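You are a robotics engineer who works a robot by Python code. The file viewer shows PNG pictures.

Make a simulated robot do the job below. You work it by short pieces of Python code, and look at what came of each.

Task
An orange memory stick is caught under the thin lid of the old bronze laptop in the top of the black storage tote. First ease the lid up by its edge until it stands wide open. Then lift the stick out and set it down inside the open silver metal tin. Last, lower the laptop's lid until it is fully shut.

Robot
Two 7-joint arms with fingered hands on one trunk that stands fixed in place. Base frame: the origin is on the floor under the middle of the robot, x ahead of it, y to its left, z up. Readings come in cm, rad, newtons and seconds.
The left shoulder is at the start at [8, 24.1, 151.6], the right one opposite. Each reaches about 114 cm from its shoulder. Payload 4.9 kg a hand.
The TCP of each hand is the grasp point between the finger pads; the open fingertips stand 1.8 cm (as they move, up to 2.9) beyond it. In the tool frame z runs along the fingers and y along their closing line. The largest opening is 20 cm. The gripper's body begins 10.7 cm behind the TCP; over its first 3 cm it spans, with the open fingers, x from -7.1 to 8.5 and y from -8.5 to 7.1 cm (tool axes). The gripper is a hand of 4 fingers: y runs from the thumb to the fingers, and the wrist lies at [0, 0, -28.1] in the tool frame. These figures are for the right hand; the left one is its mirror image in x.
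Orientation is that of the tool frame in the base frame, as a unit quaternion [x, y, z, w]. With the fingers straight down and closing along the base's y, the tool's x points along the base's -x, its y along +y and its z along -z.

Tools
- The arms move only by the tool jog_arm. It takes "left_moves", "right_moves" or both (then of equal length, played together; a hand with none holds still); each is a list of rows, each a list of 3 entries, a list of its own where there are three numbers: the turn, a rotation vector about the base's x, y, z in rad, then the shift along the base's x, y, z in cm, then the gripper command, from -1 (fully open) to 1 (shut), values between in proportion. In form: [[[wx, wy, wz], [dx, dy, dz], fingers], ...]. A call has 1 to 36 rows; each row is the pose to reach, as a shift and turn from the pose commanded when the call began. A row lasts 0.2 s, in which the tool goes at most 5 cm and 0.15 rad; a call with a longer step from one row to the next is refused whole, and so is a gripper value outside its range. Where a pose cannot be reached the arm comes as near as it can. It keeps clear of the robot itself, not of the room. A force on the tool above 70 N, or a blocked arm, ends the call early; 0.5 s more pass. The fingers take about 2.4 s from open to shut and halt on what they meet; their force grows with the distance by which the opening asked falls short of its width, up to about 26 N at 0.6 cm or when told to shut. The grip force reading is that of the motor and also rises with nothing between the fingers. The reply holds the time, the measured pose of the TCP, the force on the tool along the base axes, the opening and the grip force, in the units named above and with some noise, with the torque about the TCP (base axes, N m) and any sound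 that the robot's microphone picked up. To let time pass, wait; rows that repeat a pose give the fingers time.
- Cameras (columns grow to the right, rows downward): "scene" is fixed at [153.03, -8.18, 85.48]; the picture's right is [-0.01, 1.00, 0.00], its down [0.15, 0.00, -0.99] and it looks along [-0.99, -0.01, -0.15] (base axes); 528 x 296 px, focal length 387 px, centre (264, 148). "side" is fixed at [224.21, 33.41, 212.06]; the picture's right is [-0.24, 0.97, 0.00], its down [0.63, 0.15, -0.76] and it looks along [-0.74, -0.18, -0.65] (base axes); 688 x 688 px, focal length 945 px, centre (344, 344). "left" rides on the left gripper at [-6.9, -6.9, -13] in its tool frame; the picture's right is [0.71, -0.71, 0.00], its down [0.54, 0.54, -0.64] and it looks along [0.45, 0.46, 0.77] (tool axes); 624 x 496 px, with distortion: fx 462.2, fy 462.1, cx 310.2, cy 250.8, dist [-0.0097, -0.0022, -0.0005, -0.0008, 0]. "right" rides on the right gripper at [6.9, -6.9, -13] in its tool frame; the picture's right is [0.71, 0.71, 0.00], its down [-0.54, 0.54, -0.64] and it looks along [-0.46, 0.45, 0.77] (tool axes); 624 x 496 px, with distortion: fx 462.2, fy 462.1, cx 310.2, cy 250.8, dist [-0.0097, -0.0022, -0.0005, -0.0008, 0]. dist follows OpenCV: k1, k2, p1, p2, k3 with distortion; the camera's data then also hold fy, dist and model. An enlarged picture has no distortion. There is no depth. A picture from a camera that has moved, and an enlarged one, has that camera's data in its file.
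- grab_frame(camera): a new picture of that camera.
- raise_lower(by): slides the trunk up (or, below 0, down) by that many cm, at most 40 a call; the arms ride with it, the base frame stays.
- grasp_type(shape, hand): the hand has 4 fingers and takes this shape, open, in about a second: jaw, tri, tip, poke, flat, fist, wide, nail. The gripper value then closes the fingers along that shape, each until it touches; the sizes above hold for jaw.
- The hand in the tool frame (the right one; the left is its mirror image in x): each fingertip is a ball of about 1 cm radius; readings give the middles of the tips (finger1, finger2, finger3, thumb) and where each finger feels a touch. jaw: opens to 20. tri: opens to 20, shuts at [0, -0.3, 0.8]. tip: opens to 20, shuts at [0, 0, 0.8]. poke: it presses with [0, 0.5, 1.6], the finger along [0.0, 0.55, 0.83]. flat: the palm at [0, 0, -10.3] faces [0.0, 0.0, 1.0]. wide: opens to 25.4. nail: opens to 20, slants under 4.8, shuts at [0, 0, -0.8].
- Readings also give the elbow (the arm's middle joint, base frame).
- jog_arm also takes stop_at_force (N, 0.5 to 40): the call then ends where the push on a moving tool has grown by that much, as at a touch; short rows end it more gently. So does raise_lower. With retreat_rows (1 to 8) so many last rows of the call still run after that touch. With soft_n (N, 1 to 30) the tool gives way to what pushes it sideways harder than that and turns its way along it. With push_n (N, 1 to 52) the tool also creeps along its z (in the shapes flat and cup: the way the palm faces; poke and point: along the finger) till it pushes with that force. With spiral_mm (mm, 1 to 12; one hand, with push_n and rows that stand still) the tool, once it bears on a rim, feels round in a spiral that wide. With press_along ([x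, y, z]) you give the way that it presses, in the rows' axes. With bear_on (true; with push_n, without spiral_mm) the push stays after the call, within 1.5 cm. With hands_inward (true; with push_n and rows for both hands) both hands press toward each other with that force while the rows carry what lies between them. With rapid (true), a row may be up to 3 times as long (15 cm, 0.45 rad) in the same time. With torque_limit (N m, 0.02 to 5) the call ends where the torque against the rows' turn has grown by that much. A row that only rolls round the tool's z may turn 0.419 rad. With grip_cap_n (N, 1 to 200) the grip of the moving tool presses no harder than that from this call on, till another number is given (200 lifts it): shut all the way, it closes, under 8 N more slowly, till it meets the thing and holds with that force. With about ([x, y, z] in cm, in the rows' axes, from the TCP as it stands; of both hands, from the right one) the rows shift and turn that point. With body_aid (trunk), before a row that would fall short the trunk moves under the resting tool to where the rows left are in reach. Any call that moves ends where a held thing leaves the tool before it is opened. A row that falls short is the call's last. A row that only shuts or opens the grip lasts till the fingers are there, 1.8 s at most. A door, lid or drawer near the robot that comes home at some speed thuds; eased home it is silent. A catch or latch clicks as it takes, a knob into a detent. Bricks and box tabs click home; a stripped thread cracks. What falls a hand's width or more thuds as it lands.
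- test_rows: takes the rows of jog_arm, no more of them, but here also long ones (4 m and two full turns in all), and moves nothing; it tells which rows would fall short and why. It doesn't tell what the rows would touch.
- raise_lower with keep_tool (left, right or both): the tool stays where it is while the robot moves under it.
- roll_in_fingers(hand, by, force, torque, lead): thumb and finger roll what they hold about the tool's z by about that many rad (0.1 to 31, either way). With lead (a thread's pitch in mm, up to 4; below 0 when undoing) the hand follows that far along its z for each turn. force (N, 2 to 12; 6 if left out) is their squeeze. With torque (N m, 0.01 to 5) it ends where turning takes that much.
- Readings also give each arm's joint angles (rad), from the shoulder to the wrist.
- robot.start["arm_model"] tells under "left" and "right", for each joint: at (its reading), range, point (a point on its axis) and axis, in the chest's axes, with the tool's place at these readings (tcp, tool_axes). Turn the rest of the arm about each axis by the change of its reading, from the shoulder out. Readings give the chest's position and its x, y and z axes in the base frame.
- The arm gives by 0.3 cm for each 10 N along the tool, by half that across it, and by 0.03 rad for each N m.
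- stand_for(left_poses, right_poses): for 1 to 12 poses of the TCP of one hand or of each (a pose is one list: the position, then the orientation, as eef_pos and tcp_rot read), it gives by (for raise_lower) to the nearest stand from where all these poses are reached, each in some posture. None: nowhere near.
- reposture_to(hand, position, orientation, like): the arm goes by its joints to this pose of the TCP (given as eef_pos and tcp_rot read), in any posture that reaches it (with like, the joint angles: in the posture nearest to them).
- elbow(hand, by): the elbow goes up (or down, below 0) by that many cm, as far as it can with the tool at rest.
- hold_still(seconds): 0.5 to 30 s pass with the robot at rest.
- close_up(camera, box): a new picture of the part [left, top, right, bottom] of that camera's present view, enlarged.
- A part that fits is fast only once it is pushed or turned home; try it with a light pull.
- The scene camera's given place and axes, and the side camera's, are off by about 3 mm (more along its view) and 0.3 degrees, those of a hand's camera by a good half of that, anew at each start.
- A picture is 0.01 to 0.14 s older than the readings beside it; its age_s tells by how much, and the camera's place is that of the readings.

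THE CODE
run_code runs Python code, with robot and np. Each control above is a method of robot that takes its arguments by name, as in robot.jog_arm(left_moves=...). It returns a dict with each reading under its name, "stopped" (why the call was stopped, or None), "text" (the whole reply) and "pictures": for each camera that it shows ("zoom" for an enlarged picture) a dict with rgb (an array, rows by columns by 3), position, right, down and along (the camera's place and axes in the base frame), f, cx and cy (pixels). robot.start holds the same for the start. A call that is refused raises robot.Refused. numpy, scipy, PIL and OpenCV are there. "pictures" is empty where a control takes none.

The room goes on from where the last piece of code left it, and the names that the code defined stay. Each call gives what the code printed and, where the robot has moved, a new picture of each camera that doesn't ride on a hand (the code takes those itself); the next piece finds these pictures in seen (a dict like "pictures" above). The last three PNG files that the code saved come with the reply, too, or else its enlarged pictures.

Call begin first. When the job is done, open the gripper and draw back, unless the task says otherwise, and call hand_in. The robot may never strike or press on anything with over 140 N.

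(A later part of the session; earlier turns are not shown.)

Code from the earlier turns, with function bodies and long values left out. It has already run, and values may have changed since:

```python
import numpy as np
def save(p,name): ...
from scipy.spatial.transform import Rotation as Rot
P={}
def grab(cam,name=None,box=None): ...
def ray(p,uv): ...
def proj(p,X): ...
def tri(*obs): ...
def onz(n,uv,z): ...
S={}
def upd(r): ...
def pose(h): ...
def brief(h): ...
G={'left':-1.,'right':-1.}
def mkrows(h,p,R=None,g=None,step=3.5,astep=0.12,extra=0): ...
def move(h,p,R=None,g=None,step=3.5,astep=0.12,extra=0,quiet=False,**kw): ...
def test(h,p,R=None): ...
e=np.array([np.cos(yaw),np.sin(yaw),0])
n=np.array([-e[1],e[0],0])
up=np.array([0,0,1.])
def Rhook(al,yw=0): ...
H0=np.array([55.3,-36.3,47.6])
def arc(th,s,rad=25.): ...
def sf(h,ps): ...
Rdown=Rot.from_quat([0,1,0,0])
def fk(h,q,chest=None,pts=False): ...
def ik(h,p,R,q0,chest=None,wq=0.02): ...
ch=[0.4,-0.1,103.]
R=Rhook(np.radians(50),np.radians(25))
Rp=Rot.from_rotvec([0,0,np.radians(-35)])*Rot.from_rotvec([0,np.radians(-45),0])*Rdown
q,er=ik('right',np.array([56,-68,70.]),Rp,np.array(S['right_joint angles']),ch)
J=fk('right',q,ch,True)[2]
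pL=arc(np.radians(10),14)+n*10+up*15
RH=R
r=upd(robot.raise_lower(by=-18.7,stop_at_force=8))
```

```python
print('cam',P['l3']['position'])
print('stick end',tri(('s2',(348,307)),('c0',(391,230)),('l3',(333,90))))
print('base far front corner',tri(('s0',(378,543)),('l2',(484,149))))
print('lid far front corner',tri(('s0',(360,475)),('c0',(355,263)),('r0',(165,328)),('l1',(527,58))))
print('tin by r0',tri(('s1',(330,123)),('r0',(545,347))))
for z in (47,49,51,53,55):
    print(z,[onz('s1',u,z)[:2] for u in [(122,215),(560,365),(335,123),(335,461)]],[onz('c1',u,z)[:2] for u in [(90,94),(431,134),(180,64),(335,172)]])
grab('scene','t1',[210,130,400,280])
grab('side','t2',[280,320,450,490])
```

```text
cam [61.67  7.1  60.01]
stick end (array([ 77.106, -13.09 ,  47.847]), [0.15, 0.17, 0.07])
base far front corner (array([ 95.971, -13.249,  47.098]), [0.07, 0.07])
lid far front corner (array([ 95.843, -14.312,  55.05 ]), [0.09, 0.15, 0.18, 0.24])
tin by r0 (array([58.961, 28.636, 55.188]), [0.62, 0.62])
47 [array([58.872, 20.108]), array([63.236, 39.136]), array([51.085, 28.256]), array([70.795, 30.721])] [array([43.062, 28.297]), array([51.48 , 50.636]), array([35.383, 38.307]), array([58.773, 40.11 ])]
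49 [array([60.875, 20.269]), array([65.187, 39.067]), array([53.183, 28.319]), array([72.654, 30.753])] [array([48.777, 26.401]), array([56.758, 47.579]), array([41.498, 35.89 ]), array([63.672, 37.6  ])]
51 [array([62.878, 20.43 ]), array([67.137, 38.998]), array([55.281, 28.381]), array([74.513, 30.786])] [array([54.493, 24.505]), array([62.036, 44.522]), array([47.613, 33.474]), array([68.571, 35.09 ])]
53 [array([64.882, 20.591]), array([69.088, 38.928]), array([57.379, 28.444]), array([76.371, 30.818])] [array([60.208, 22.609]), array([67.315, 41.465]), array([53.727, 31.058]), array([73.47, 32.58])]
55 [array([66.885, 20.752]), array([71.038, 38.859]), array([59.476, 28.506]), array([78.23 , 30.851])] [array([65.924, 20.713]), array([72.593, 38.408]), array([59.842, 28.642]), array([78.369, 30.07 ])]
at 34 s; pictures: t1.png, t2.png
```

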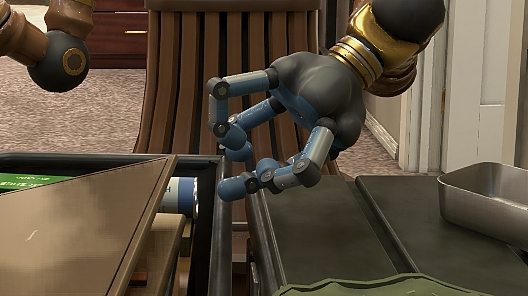

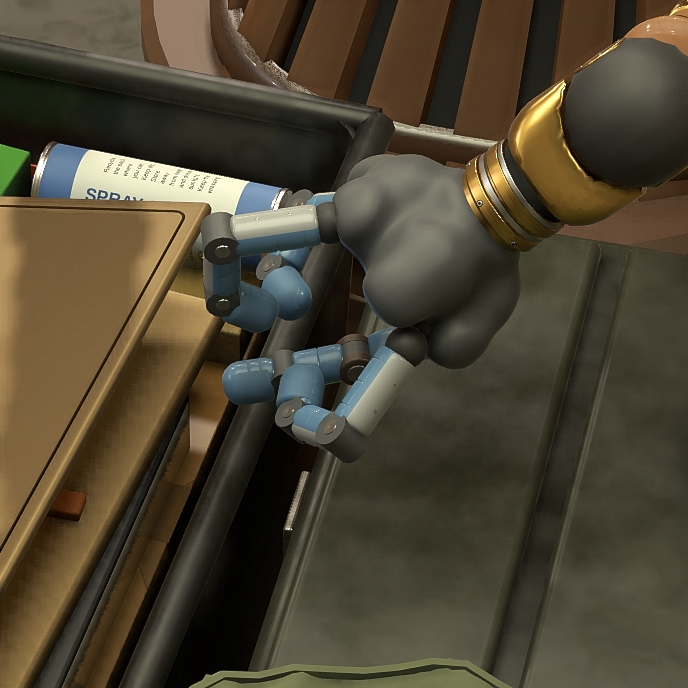

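```python
p0,R0=pose('left')
for nm,a,b in [('f2 k1',(219,90),(219,249)),('f2 k2',(219,130),(223,303)),('f3 k1',(301,166),(330,428)),('f3 k2',(266,176),(290,410)),('thumb tip',(228,189),(240,381))]:
    X,er=tri(('t1',a),('t2',b)); print(nm,X,er,R0.inv().apply(X-p0))
P['scene0']=robot.start['pictures']['scene']; P['side0']=robot.start['pictures']['side']
print('crate corner',tri(('scene0',(299,221)),('side0',(380,374)),('r0',(497,150))))
print('crate groove',tri(('t1',(357,177)),('s1',(40,10))))
print('rim',tri(('t1',(222,156)),('t2',(380,108))))
print('tin bottom',tri(('s1',(330,528)),('c1',(325,248))))
for s,yw in ((11,0),(11,8),(14,0),(14,8)):
  R=Rhook(np.radians(50),np.radians(yw)); q=np.array(S['left_joint angles'])
  for p in [arc(np.radians(t),s) for t in (10,60,110,120)]:
    q,er=ik('left',p,R,q); print(s,yw,p,q,round(er,3))
```

```text
f2 k1 [74.453 -5.468 67.548] [0.02, 0.02] [ 1.157  9.177 -5.304]
f2 k2 [74.06  -5.395 63.084] [0.05, 0.05] [ 0.803  5.635 -2.581]
f3 k1 [80.57   2.37  61.357] [0.05, 0.05] [ 9.481  0.939 -5.463]
f3 k2 [77.645 -0.659 59.242] [0.06, 0.06] [ 5.728  0.557 -2.639]
thumb tip [73.37  -4.479 56.338] [0.1, 0.1] [ 0.44  -0.229  0.928]
crate corner (array([47.195,  0.025, 47.516]), [0.67, 0.68, 0.33])
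crate groove (array([49.609, 14.85 , 49.432]), [0.01, 0.01])
rim (array([39.953, -3.636, 49.266]), [0.15, 0.15])
tin bottom (array([76.69 , 30.893, 49.682]), [0.19, 0.19])
11 0 [ 68.822 -12.969  51.941] [-0.109  0.476 -0.203  1.341  0.943 -1.567 -1.257] 0.0
11 0 [ 67.55  -25.023  69.251] [-0.234  0.67  -0.288  1.471  0.962 -1.606 -0.876] 0.0
11 0 [ 65.342 -45.957  71.092] [-0.439  0.937 -0.508  1.079  1.019 -1.264 -0.75 ] 0.0
11 0 [ 64.928 -49.885  69.251] [-0.488  0.997 -0.57   0.931  1.074 -1.159 -0.779] 0.0
11 8 [ 68.822 -12.969  51.941] [-0.124  0.406 -0.182  1.449  0.882 -1.495 -1.138] 0.0
11 8 [ 67.55  -25.023  69.251] [-0.239  0.613 -0.289  1.572  0.87  -1.553 -0.744] 0.0
11 8 [ 65.342 -45.957  71.092] [-0.469  0.866 -0.447  1.198  0.85  -1.25  -0.587] 0.0
11 8 [ 64.928 -49.885  69.251] [-0.494  0.927 -0.539  1.064  0.904 -1.133 -0.583] 0.0
14 0 [ 71.805 -13.284  51.941] [-0.117  0.551 -0.2    1.222  0.956 -1.541 -1.295] 0.0
14 0 [ 70.534 -25.337  69.251] [-0.249  0.729 -0.262  1.358  0.965 -1.588 -0.929] 0.0
14 0 [ 68.326 -46.272  71.092] [-0.476  0.997 -0.443  0.933  1.024 -1.255 -0.842] 0.0
14 0 [ 67.912 -50.199  69.251] [-0.545  1.061 -0.459  0.756  1.059 -1.159 -0.898] 0.0
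14 8 [ 71.805 -13.284  51.941] [-0.127  0.476 -0.182  1.34   0.897 -1.47  -1.168] 0.0
14 8 [ 70.534 -25.337  69.251] [-0.246  0.67  -0.273  1.468  0.882 -1.53  -0.789] 0.0
14 8 [ 68.326 -46.272  71.092] [-0.485  0.924 -0.415  1.072  0.876 -1.225 -0.659] 0.0
14 8 [ 67.912 -50.199  69.251] [-0.516  0.989 -0.507  0.923  0.944 -1.106 -0.668] 0.0
at 34 s; pictures: none, as the robot has not moved
```

```python
RH=Rhook(np.radians(50),0)
TH=np.array([0,0.04,0.83])
def tcp_for(c,R): return c-R.apply(TH)
c_in=arc(np.radians(10),13,25.6)
move('left',tcp_for(c_in+n*6+up*3,RH),RH,step=2,astep=0.08,stop_at_force=5)
move('left',tcp_for(c_in+n*5,RH),RH,step=1,stop_at_force=4)
grab('left','l4')
if S['stopped'] is None:
    move('left',tcp_for(c_in,RH),RH,step=0.8,stop_at_force=4)
grab('left','l5')
grab('scene','t1',[190,170,350,290])
grab('side','t2',[270,340,420,490])
```

```text
left pos [71.53, -6.13, 55.43] q [0.903, -0.048, -0.021, 0.426] F [-0.5, 0.2, -0.3] T [0.03, 0.0, -0.01] w 0.0 gf 0.1 stop None
left pos [71.36, -6.85, 52.65] q [0.906, -0.046, -0.023, 0.421] F [0.1, 0.0, 0.6] T [0.01, 0.02, 0.0] w 0.0 gf 0.1 stop None
left pos [71.05, -11.92, 52.37] q [0.906, -0.046, -0.023, 0.42] F [-0.5, -0.8, 0.8] T [-0.02, 0.01, 0.01] w 0.0 gf 0.1 stop None
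at 40 s; pictures: scene, side, l5.png, t1.png, t2.png
```

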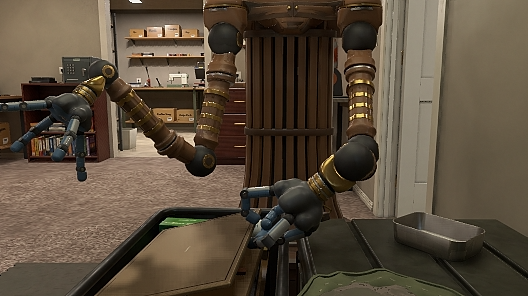

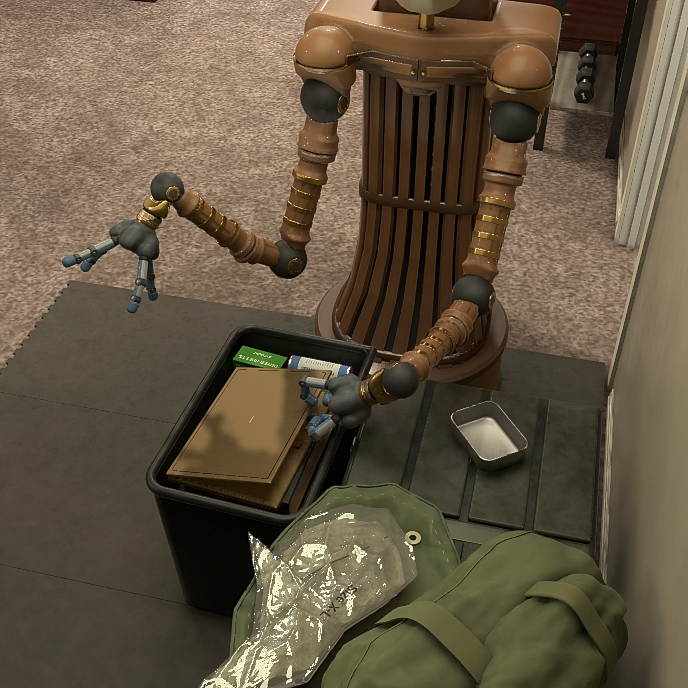

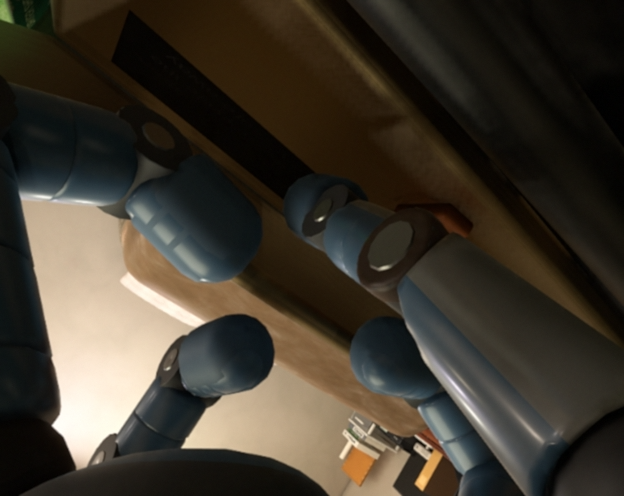

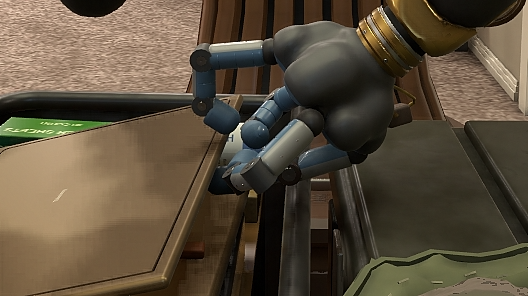

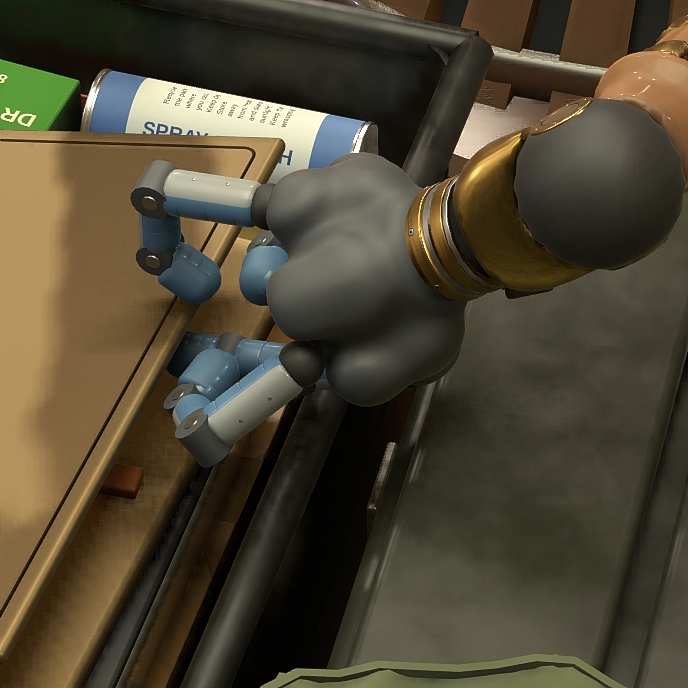

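```python
def path(h,pts,Rs=None,g=None,extra=0,**kw):
    p0,R0=pose(h); g=G[h] if g is None else g
    rows=[]
    for i,p in enumerate(pts):
        w=np.zeros(3) if Rs is None else ((Rs[i] if isinstance(Rs,list) else Rs)*R0.inv()).as_rotvec()
        rows.append([w.tolist(),(np.array(p)-p0).tolist(),float(g)])
    rows+= [rows[-1]]*extra
    r=upd(robot.jog_arm(**{h+'_moves':rows},**kw)); brief(h); return r
def lidarc(t0,t1,rad=25.6,s=13,dt=1.5,**kw):
    k=int(np.ceil(abs(t1-t0)/dt)); ts=np.linspace(t0,t1,k+1)[1:]
    return path('left',[tcp_for(arc(np.radians(t),s,rad),RH) for t in ts],RH,**kw)
r=lidarc(10,17,stop_at_force=14,extra=3); print(r['text'])
if S['stopped'] is None:
    r=lidarc(17,30,stop_at_force=14,extra=3); print(r['text'])
grab('left','l5')
grab('scene','t1',[100,150,350,290])
grab('side','t2',[150,300,400,550])
```

```text
left pos [70.89, -12.81, 55.42] q [0.905, -0.05, -0.022, 0.422] F [2.4, 1.5, -6.6] T [0.07, 0.0, -0.02] w 0.0 gf 0.0 stop None
time_s: 42.1
left_eef_pos: [70.89, -12.81, 55.42]
left_tcp_rot: [0.905, -0.05, -0.022, 0.422]
left_wrist_force: [2.4, 1.5, -6.6]
left_mean force: [1.14, 2.8, -6.73]
left_torque: [0.07, 0.0, -0.02]
left_grip_width: 0.0
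left_gripper_force: 0.0
left_shape: poke
left_fingertips: [[-3.35, 0.04, -3.8], [-0.03, 3.3, -3.87], [3.5, -0.09, -3.93], [0.04, 0.08, 0.69]]
left_touch: [-, -, -, [-0.05, 0.77, 0.55]]
left_joint angles: [-0.122, 0.524, -0.171, 1.335, 0.941, -1.607, -1.244]
left_elbow: [33.75, 20.53, 65.38]
right_eef_pos: [55.84, -67.86, 69.94]
right_tcp_rot: [0.278, 0.881, -0.117, 0.365]
right_wrist_force: [0.3, -0.2, 0.7]
right_mean force: [0.02, 0.19, 0.15]
right_torque: [0.02, 0.01, 0.0]
right_grip_width: 19.97
right_gripper_force: 0.0
right_shape: nail
right_fingertips: [[14.5, 0.03, -1.16], [0.02, 10.9, 0.81], [-14.41, -0.03, -1.25], [0.01, -11.04, 0.85]]
right_joint angles: [0.375, 0.284, 0.482, 2.196, 0.066, -1.681, -1.819]
right_elbow: [22.41, -31.65, 60.16]
left joints allow a turn about the tool's z of: [1.745, -4.363]
trunk travel left (down, up): [-3.9, 80.1]
chest position: [0.46, -0.14, 103.02]
chest axes: [[1.0, -0.0001, -0.0045], [0.0001, 1.0, 0.0015], [0.0045, -0.0015, 1.0]]
left pos [70.58, -14.93, 61.08] q [0.906, -0.049, -0.02, 0.42] F [-0.4, 1.3, -7.1] T [0.04, -0.05, 0.01] w 0.0 gf 0.0 stop None
time_s: 45.3
left_eef_pos: [70.58, -14.93, 61.08]
left_tcp_rot: [0.906, -0.049, -0.02, 0.42]
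left_wrist_force: [-0.4, 1.3, -7.1]
left_mean force: [-0.56, 0.97, -7.03]
left_torque: [0.04, -0.05, 0.01]
left_grip_width: 0.0
left_gripper_force: 0.0
left_shape: poke
left_fingertips: [[-3.35, 0.04, -3.8], [-0.03, 3.3, -3.87], [3.5, -0.09, -3.93], [-0.01, 0.05, 0.83]]
left_touch: [-, -, -, [-0.04, 0.69, 0.66]]
left_joint angles: [-0.15, 0.564, -0.176, 1.41, 0.942, -1.653, -1.131]
left_elbow: [34.91, 19.41, 66.56]
right_eef_pos: [55.88, -67.84, 69.94]
right_tcp_rot: [0.278, 0.881, -0.117, 0.365]
right_wrist_force: [0.3, -0.5, -0.3]
right_mean force: [0.15, -0.29, 0.31]
right_torque: [0.0, 0.02, 0.0]
right_grip_width: 19.97
right_gripper_force: 0.1
right_shape: nail
right_fingertips: [[14.5, 0.03, -1.16], [0.02, 10.9, 0.81], [-14.41, -0.03, -1.25], [0.01, -11.04, 0.85]]
right_joint angles: [0.375, 0.284, 0.48, 2.196, 0.066, -1.681, -1.819]
right_elbow: [22.41, -31.65, 60.16]
left joints allow a turn about the tool's z of: [1.92, -5.411]
trunk travel left (down, up): [-3.9, 80.1]
chest position: [0.45, -0.15, 103.02]
chest axes: [[1.0, 0.0, -0.0044], [0.0, 1.0, 0.0016], [0.0044, -0.0016, 1.0]]
at 45 s; pictures: scene, side, l5.png, t1.png, t2.png
```

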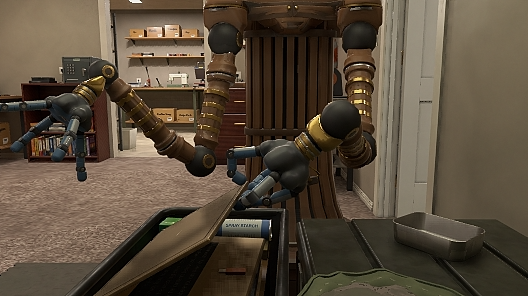

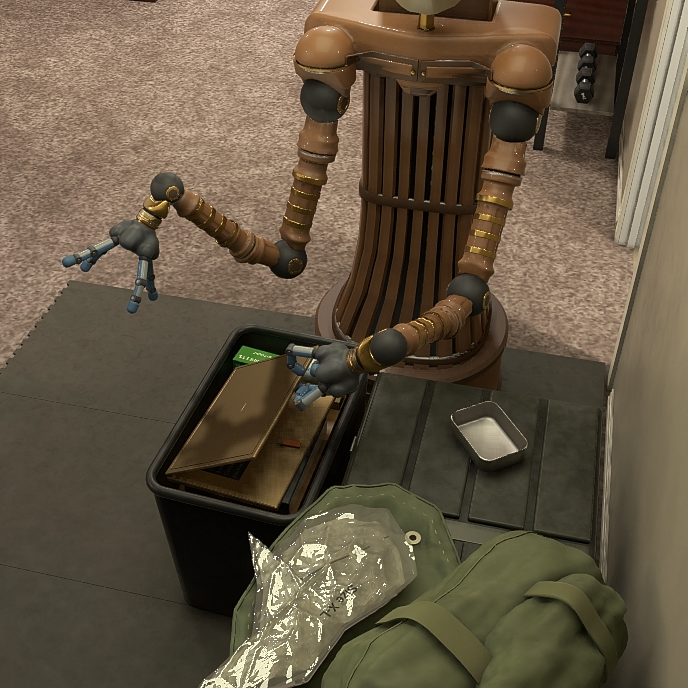

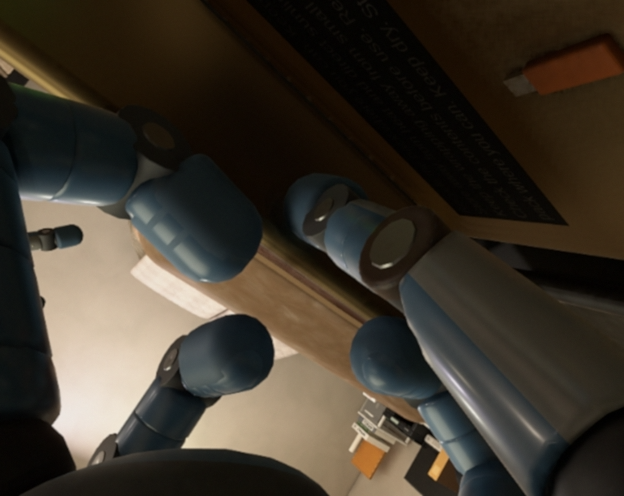

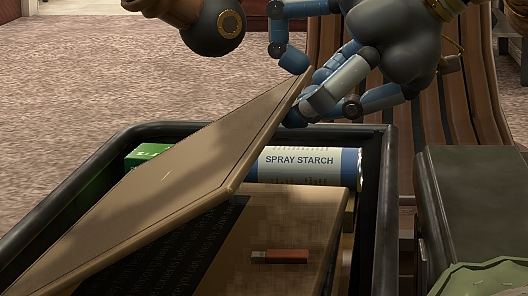

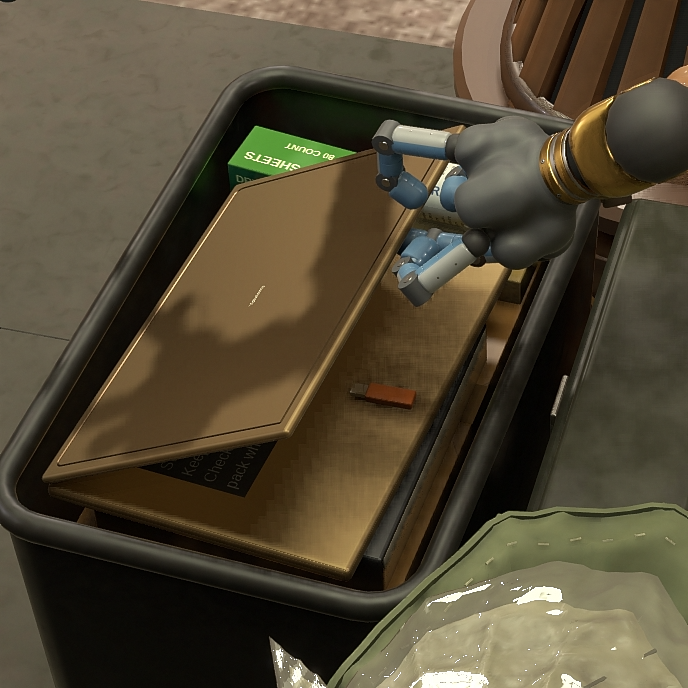

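```python
def lidco(X): d=X-H0; return np.array([d@e,np.hypot(d@n,d[2]),np.degrees(np.arctan2(d[2],d@n))])
X,er=tri(('t1',(230,190)),('t2',(288,432))); print(X,er,lidco(X))
X,er=tri(('t1',(311,66)),('t2',(462,127))); print(X,er,lidco(X))
print('thumb',lidco(pose('left')[0]+pose('left')[1].apply(TH)))
r=lidarc(30,60,stop_at_force=10,extra=3); print(S.get('left_mean force'),S.get('left_touch'))
print('thumb',lidco(pose('left')[0]+pose('left')[1].apply(TH)))
grab('left','l5')
grab('scene','t1',[70,130,350,290])
grab('side','t2',[130,280,400,550])
```

```text
[ 95.716 -17.578  62.129] [0.02, 0.02] [38.23  27.084 32.442]
[ 57.805 -13.735  62.296] [0.01, 0.01] [ 0.125 27.045 32.915]
thumb [12.956 25.709 30.307]
left pos [69.73, -24.04, 70.27] q [0.904, -0.046, -0.025, 0.424] F [0.1, 4.7, -4.4] T [0.08, -0.03, 0.0] w 0.0 gf 0.1 stop None
[-0.56, 3.56, -4.64] [None, None, None, [0.06, 0.67, 0.98]]
thumb [13.062 25.722 59.533]
at 52 s; pictures: scene, side, l5.png, t1.png, t2.png
```

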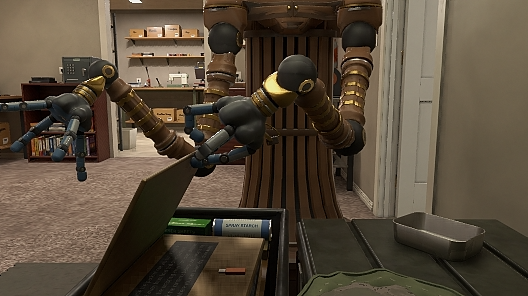

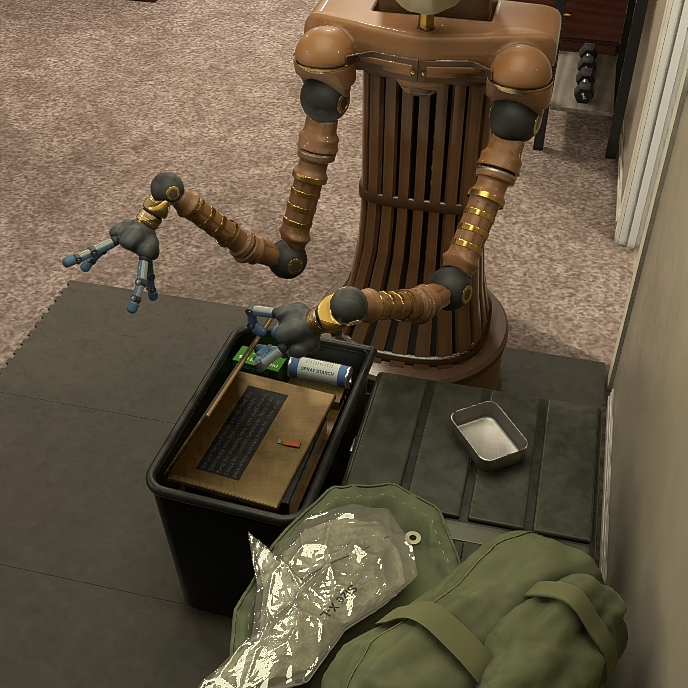

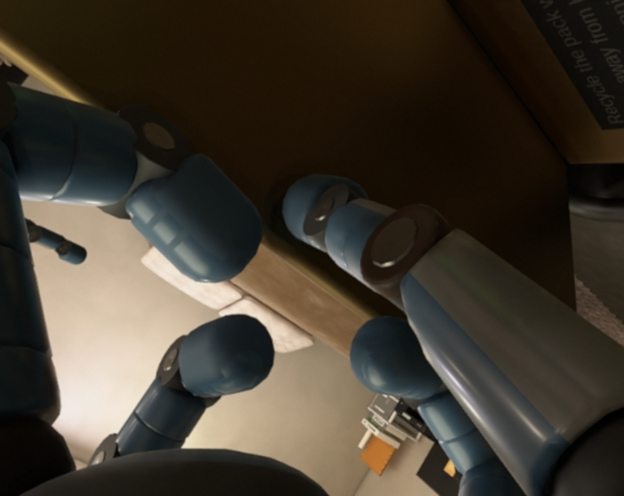

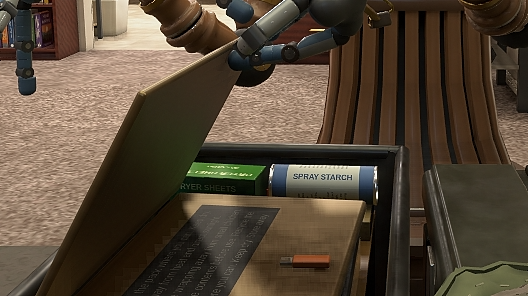

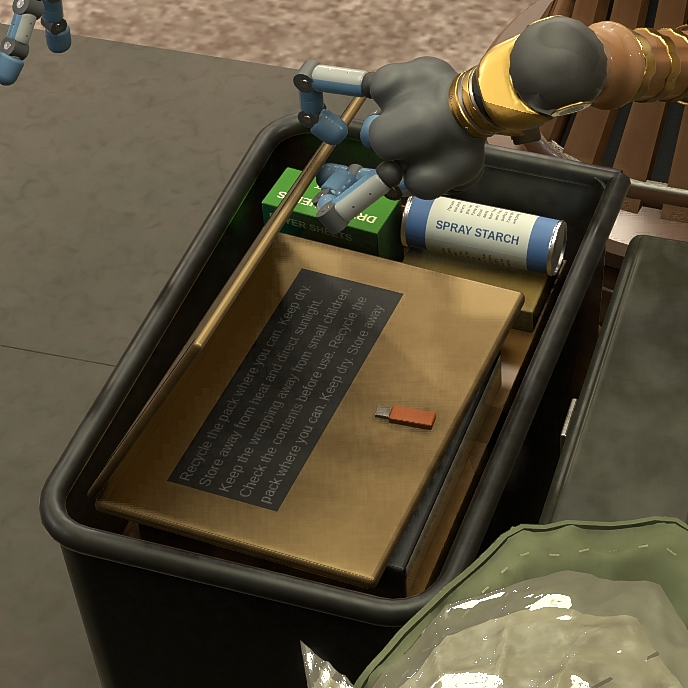

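```python
X,er=tri(('t1',(139,92)),('t2',(198,346))); print(X,er,lidco(X))
r=lidarc(60,88,rad=25.5,stop_at_force=7,extra=3); print(S.get('left_mean force'),S.get('left_touch'))
print('thumb',lidco(pose('left')[0]+pose('left')[1].apply(TH)))
grab('left','l5')
grab('scene','t1',[0,120,310,296])
grab('side','t2',[110,260,400,550])
```

```text
[ 95.051 -27.608  71.53 ] [0.1, 0.1] [38.62  27.144 61.833]
left pos [68.46, -36.2, 73.88] q [0.905, -0.048, -0.022, 0.423] F [0.5, 4.1, -1.6] T [0.08, 0.02, -0.03] w 0.0 gf 0.1 stop None
[0.61, 4.35, -1.55] [None, None, None, [-0.05, 0.39, 1.52]]
thumb [13.077 25.791 88.184]
at 57 s; pictures: scene, side, l5.png, t1.png, t2.png
```

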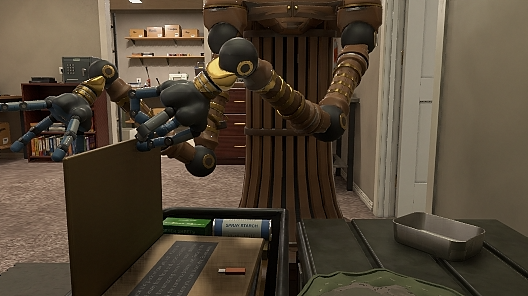

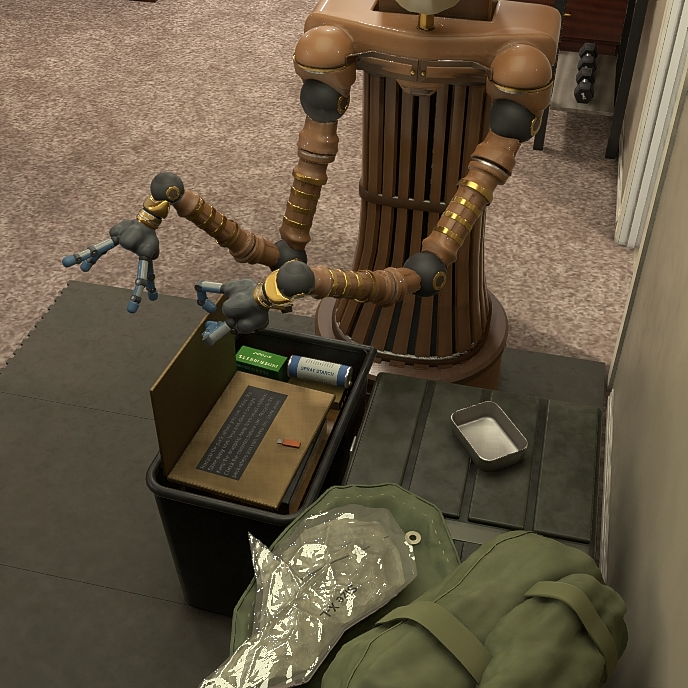

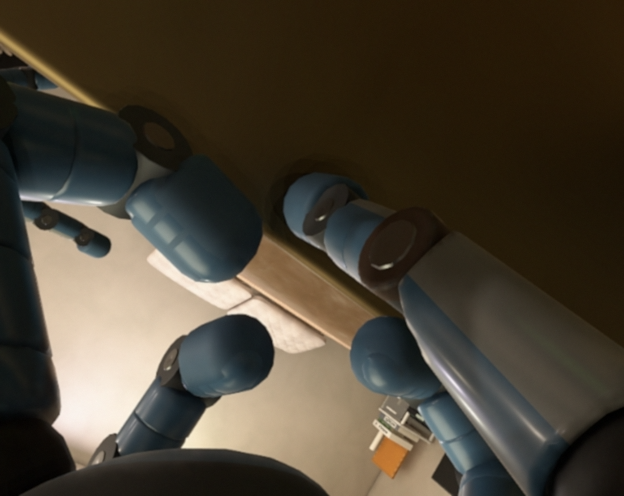

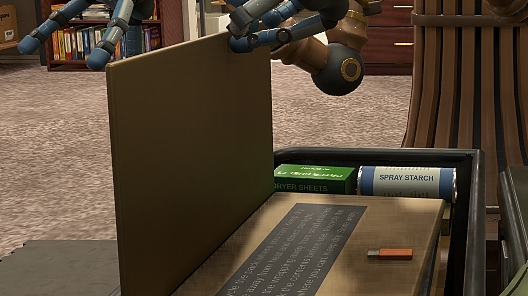

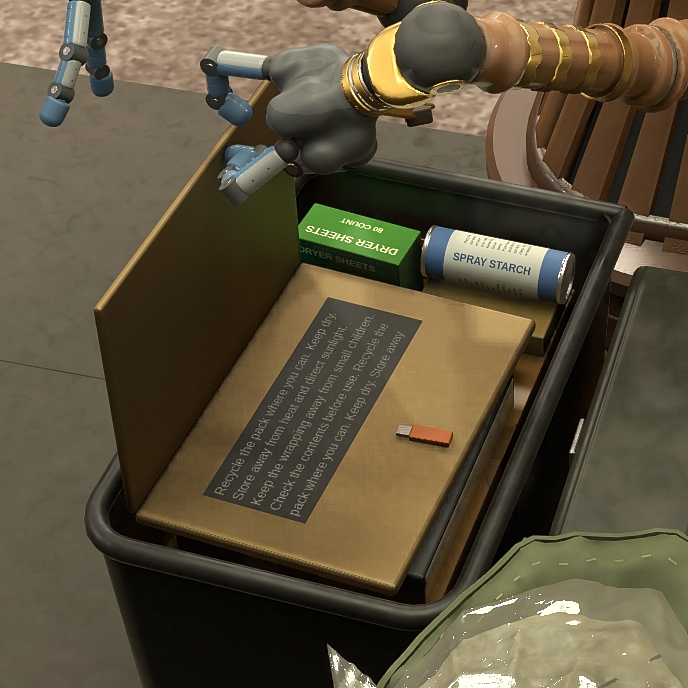

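```python
X,er=tri(('t1',(107,65)),('t2',(97,310))); print(X,er,lidco(X))
r=lidarc(88,106,rad=25.5,dt=0.8,stop_at_force=4,extra=3); print(S.get('left_mean force'),S.get('left_touch'))
print('thumb',lidco(pose('left')[0]+pose('left')[1].apply(TH)))
grab('left','l5')
grab('scene','t1',[0,120,310,296])
grab('side','t2',[80,250,400,570])
```

```text
[ 93.633 -40.415  74.553] [0.04, 0.04] [38.553 26.953 90.152]
left pos [67.57, -44.14, 72.38] q [0.905, -0.048, -0.023, 0.422] F [0.5, 3.2, -0.3] T [0.04, 0.01, 0.03] w 0.0 gf 0.0 stop None
[0.57, 3.74, -0.27] [None, None, None, [0.11, -0.05, 1.97]]
thumb [ 13.023  25.314 106.457]
at 63 s; pictures: scene, side, l5.png, t1.png, t2.png
```

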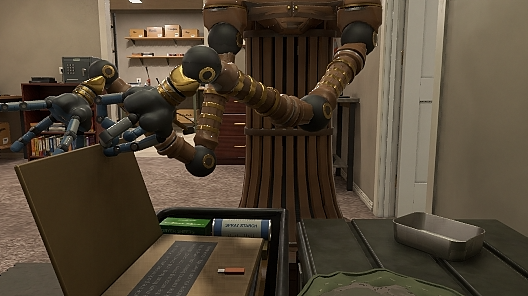

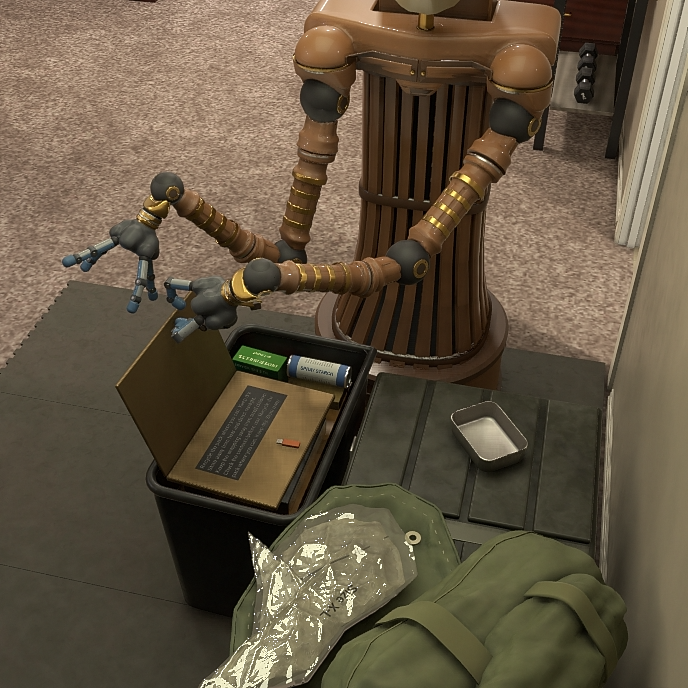

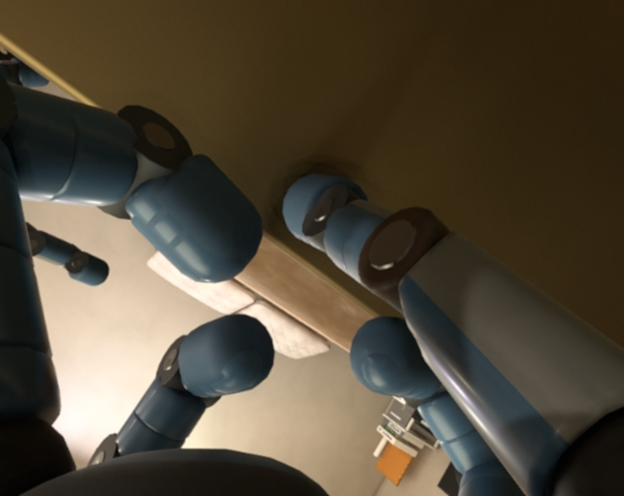

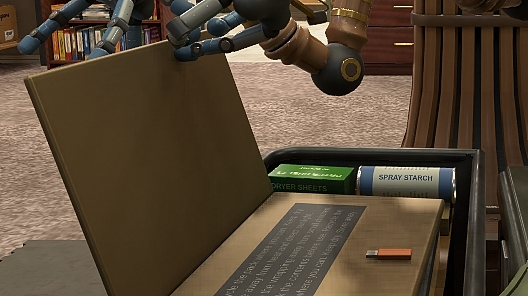

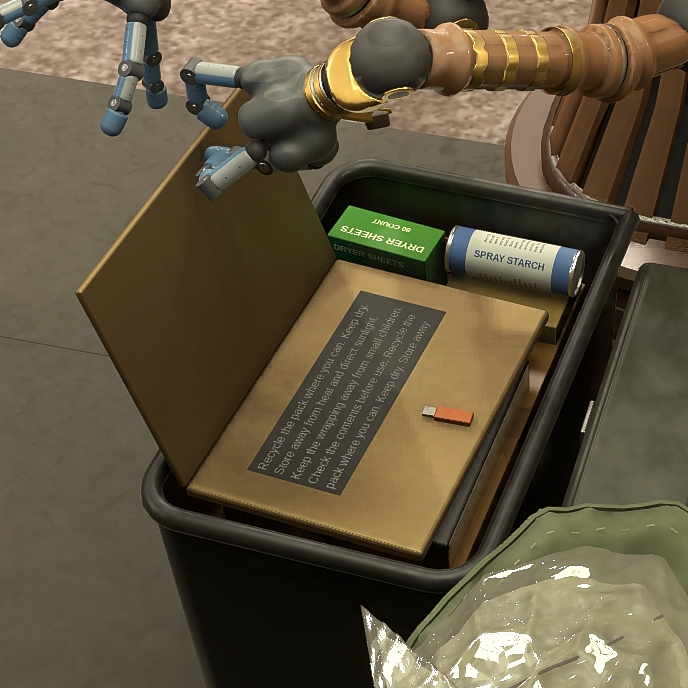

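```python
X,er=tri(('t1',(23,79)),('t2',(77,291))); print(X,er,lidco(X))
print('base far front corner',onz('t2',(424,554),47.1),'was',onz('s0',(378,543),47.1))
print('base near front corner',onz('t2',(547,312),47.1),'was',onz('s0',(538,236),47.1))
grab('scene','u0',[200,225,290,290])
r=lidarc(106.5,113,rad=25.5,dt=0.6,stop_at_force=2.5,extra=3); print(S.get('left_mean force'),S.get('left_touch'))
print('thumb',lidco(pose('left')[0]+pose('left')[1].apply(TH)))
grab('scene','u1',[200,225,290,290])
grab('side','t2',[80,250,400,570])
```

```text
[ 92.389 -49.254  72.952] [0.09, 0.09] [ 38.243  26.899 109.529]
base far front corner [ 96.123 -13.182  47.1  ] was [ 96.012 -13.18   47.1  ]
base near front corner [58.105 -9.648 47.1  ] was [58.26  -9.329 47.1  ]
left pos [67.12, -45.38, 72.2] q [0.905, -0.049, -0.022, 0.423] F [0.1, 0.5, 0.3] T [0.04, 0.01, -0.04] w 0.0 gf 0.2 stop stopped in row 7 (left hand): the force on the tool changed by as much as was asked; the commanded pose now lies on the row's line, as far along as the tool got
[0.57, 3.74, -0.27] [None, None, None, [0.11, -0.05, 1.97]]
thumb [ 12.706  25.538 109.328]
at 65 s; pictures: scene, side, u0.png, u1.png, t2.png
```

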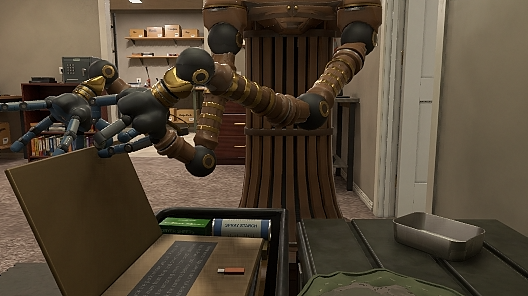

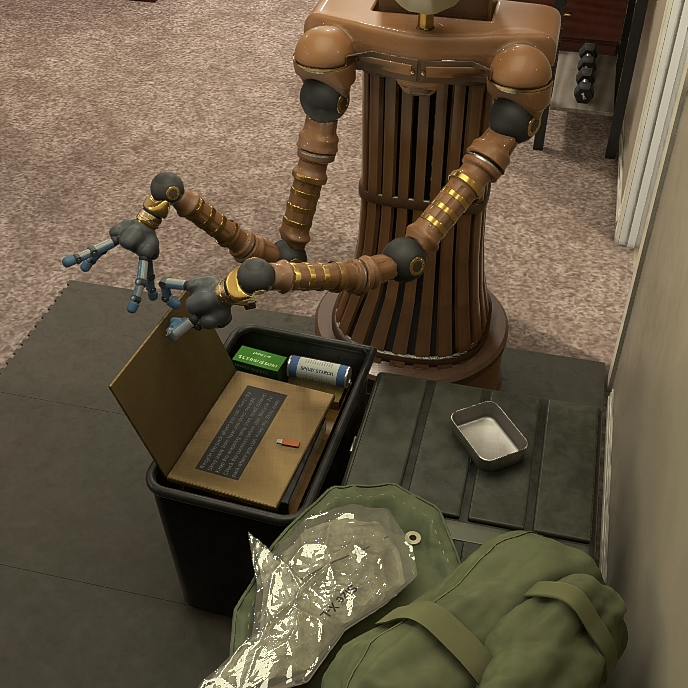

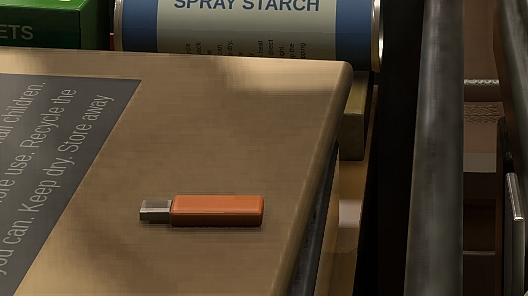

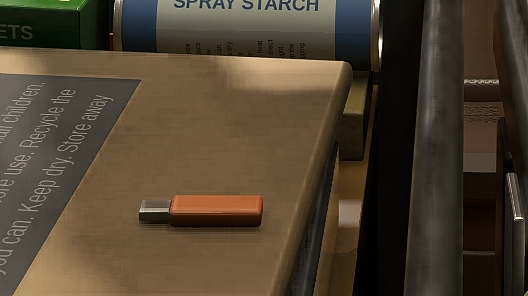

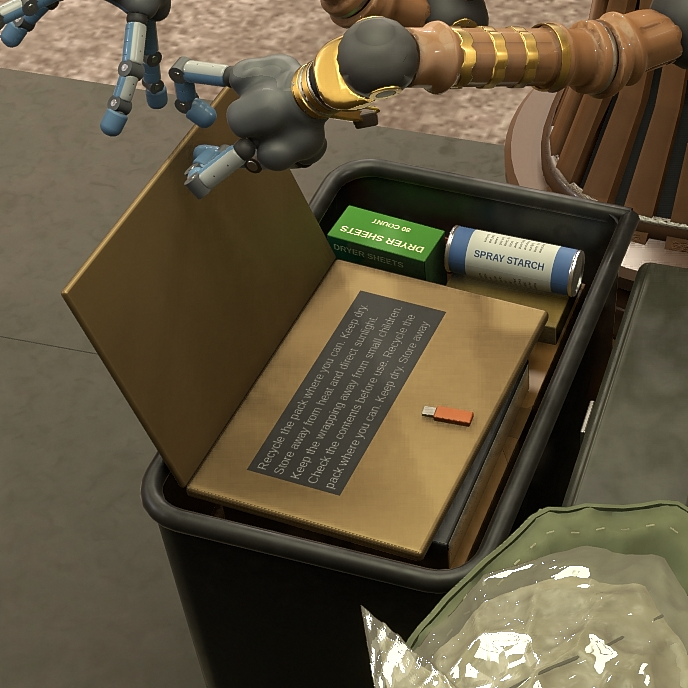

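```python
r=lidarc(109.5,118,rad=25.5,dt=0.5,stop_at_force=6.5,extra=3); print(r.get('left_mean force'),r.get('left_touch'))
print('thumb',lidco(pose('left')[0]+pose('left')[1].apply(TH)))
grab('scene','u1',[200,225,290,290])
grab('side','t2',[80,250,400,570])
grab('side','t3',[80,350,240,510])
```

```text
left pos [67.26, -48.95, 70.69] q [0.905, -0.048, -0.022, 0.423] F [0.4, 1.9, 1.9] T [-0.02, 0.04, 0.01] w 0.0 gf 0.1 stop None
[-0.08, 1.73, 0.08] [None, None, None, [0.26, -0.12, 1.86]]
thumb [ 13.221  25.572 117.956]
at 69 s; pictures: scene, side, u1.png, t2.png, t3.png
```

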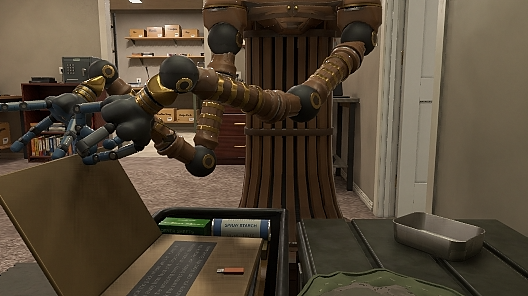

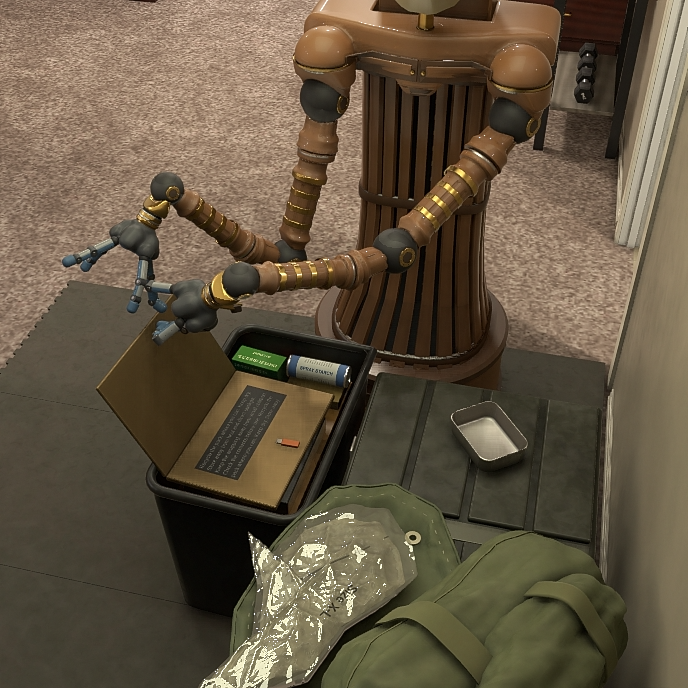

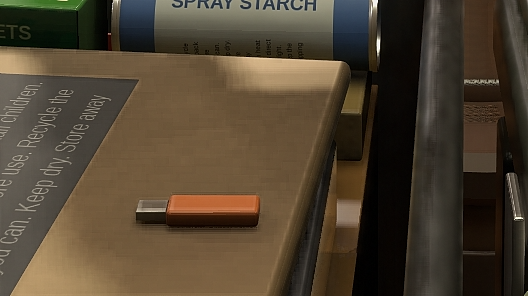

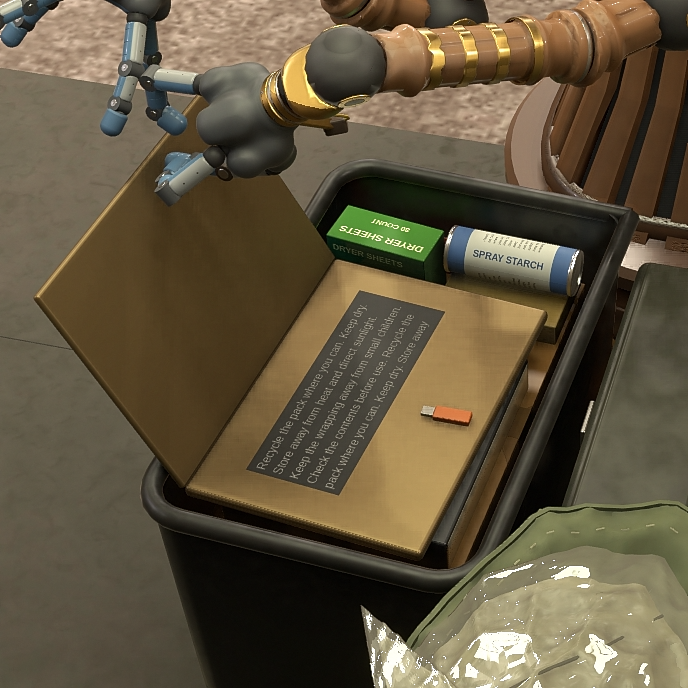

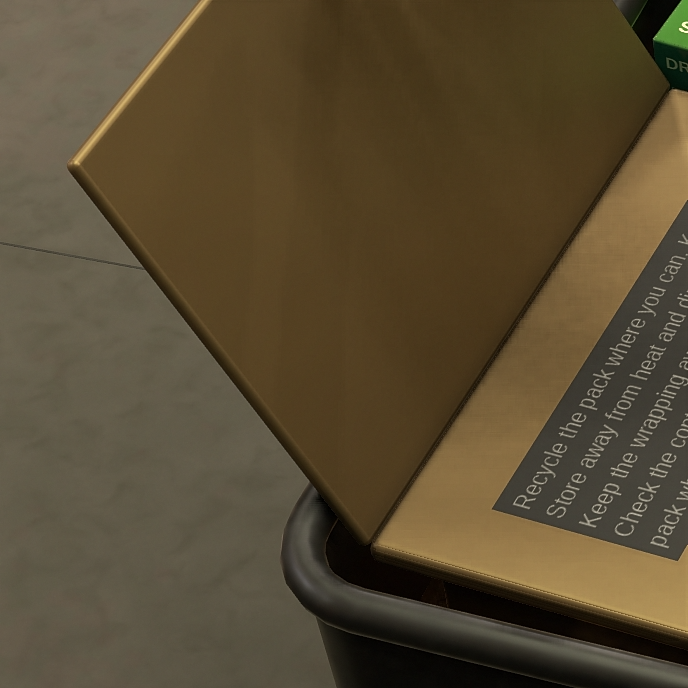

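```python
p,_=pose('left')
move('left',p+n*5+up*3,RH,step=1.5)
move('left',np.array([66,-5,85.]),RH,step=3.5)
RLp=Rot.from_matrix(np.stack([np.cross([0.17,0,0.985],[0.985,0,-0.17]),[0.17,0,0.985],[0.985,0,-0.17]],1))
q,er=ik('left',np.array([62,28,102.]),RLp,np.array(S['left_joint angles'])); print(q,er,fk('left',q,pts=True)[2][[3,5]])
test('left',[62,28,102],RLp)
for u in [(127,232),(285,440),(388,143),(553,343),(150,180),(315,125),(360,459),(540,395)]: print(u,onz('s1',u,54.9))
grab('scene','u1',[200,225,290,290])
grab('side','u2',[260,415,320,475])
grab('side','t2',[80,250,400,570])
```

```text
left pos [67.85, -43.97, 73.57] q [0.907, -0.044, -0.02, 0.419] F [-0.1, -0.1, 0.1] T [-0.02, -0.04, 0.02] w 0.0 gf 0.0 stop None
left pos [65.61, -5.01, 85.03] q [0.906, -0.05, -0.022, 0.42] F [-0.4, -0.5, 0.2] T [0.0, 0.0, -0.03] w 0.0 gf 0.2 stop None
[-1.071  2.144  1.535  2.546 -0.541 -1.344 -1.974] 5.836035812083653 [[ 29.61   -6.854 126.573]
 [ 39.842  29.825 110.103]]
left hand would fall short: row 9, 10, 11, 12 (row 9: joint 4 at its end (1 is at the shoulder); short by 2.4 cm and 0.122 rad; the last pose is in reach with the trunk moved by 25.0 cm; with body_aid the robot looks for a place from which the rows are in reach)
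left fingertips at the last pose, as now bent (base frame): [[58.4, 24.6, 102.6], [59.1, 28.0, 106.0], [58.4, 31.4, 102.6], [63.0, 28.0, 101.9]]
(127, 232) [67.698 21.091 54.9  ]
(285, 440) [77.504 28.818 54.9  ]
(388, 143) [60.032 30.778 54.9  ]
(553, 343) [69.806 38.48  54.9  ]
(150, 180) [64.512 21.55  54.9  ]
(315, 125) [59.687 27.712 54.9  ]
(360, 459) [77.803 31.78  54.9  ]
(540, 395) [72.748 38.25  54.9  ]
at 73 s; pictures: scene, side, u1.png, u2.png, t2.png
```

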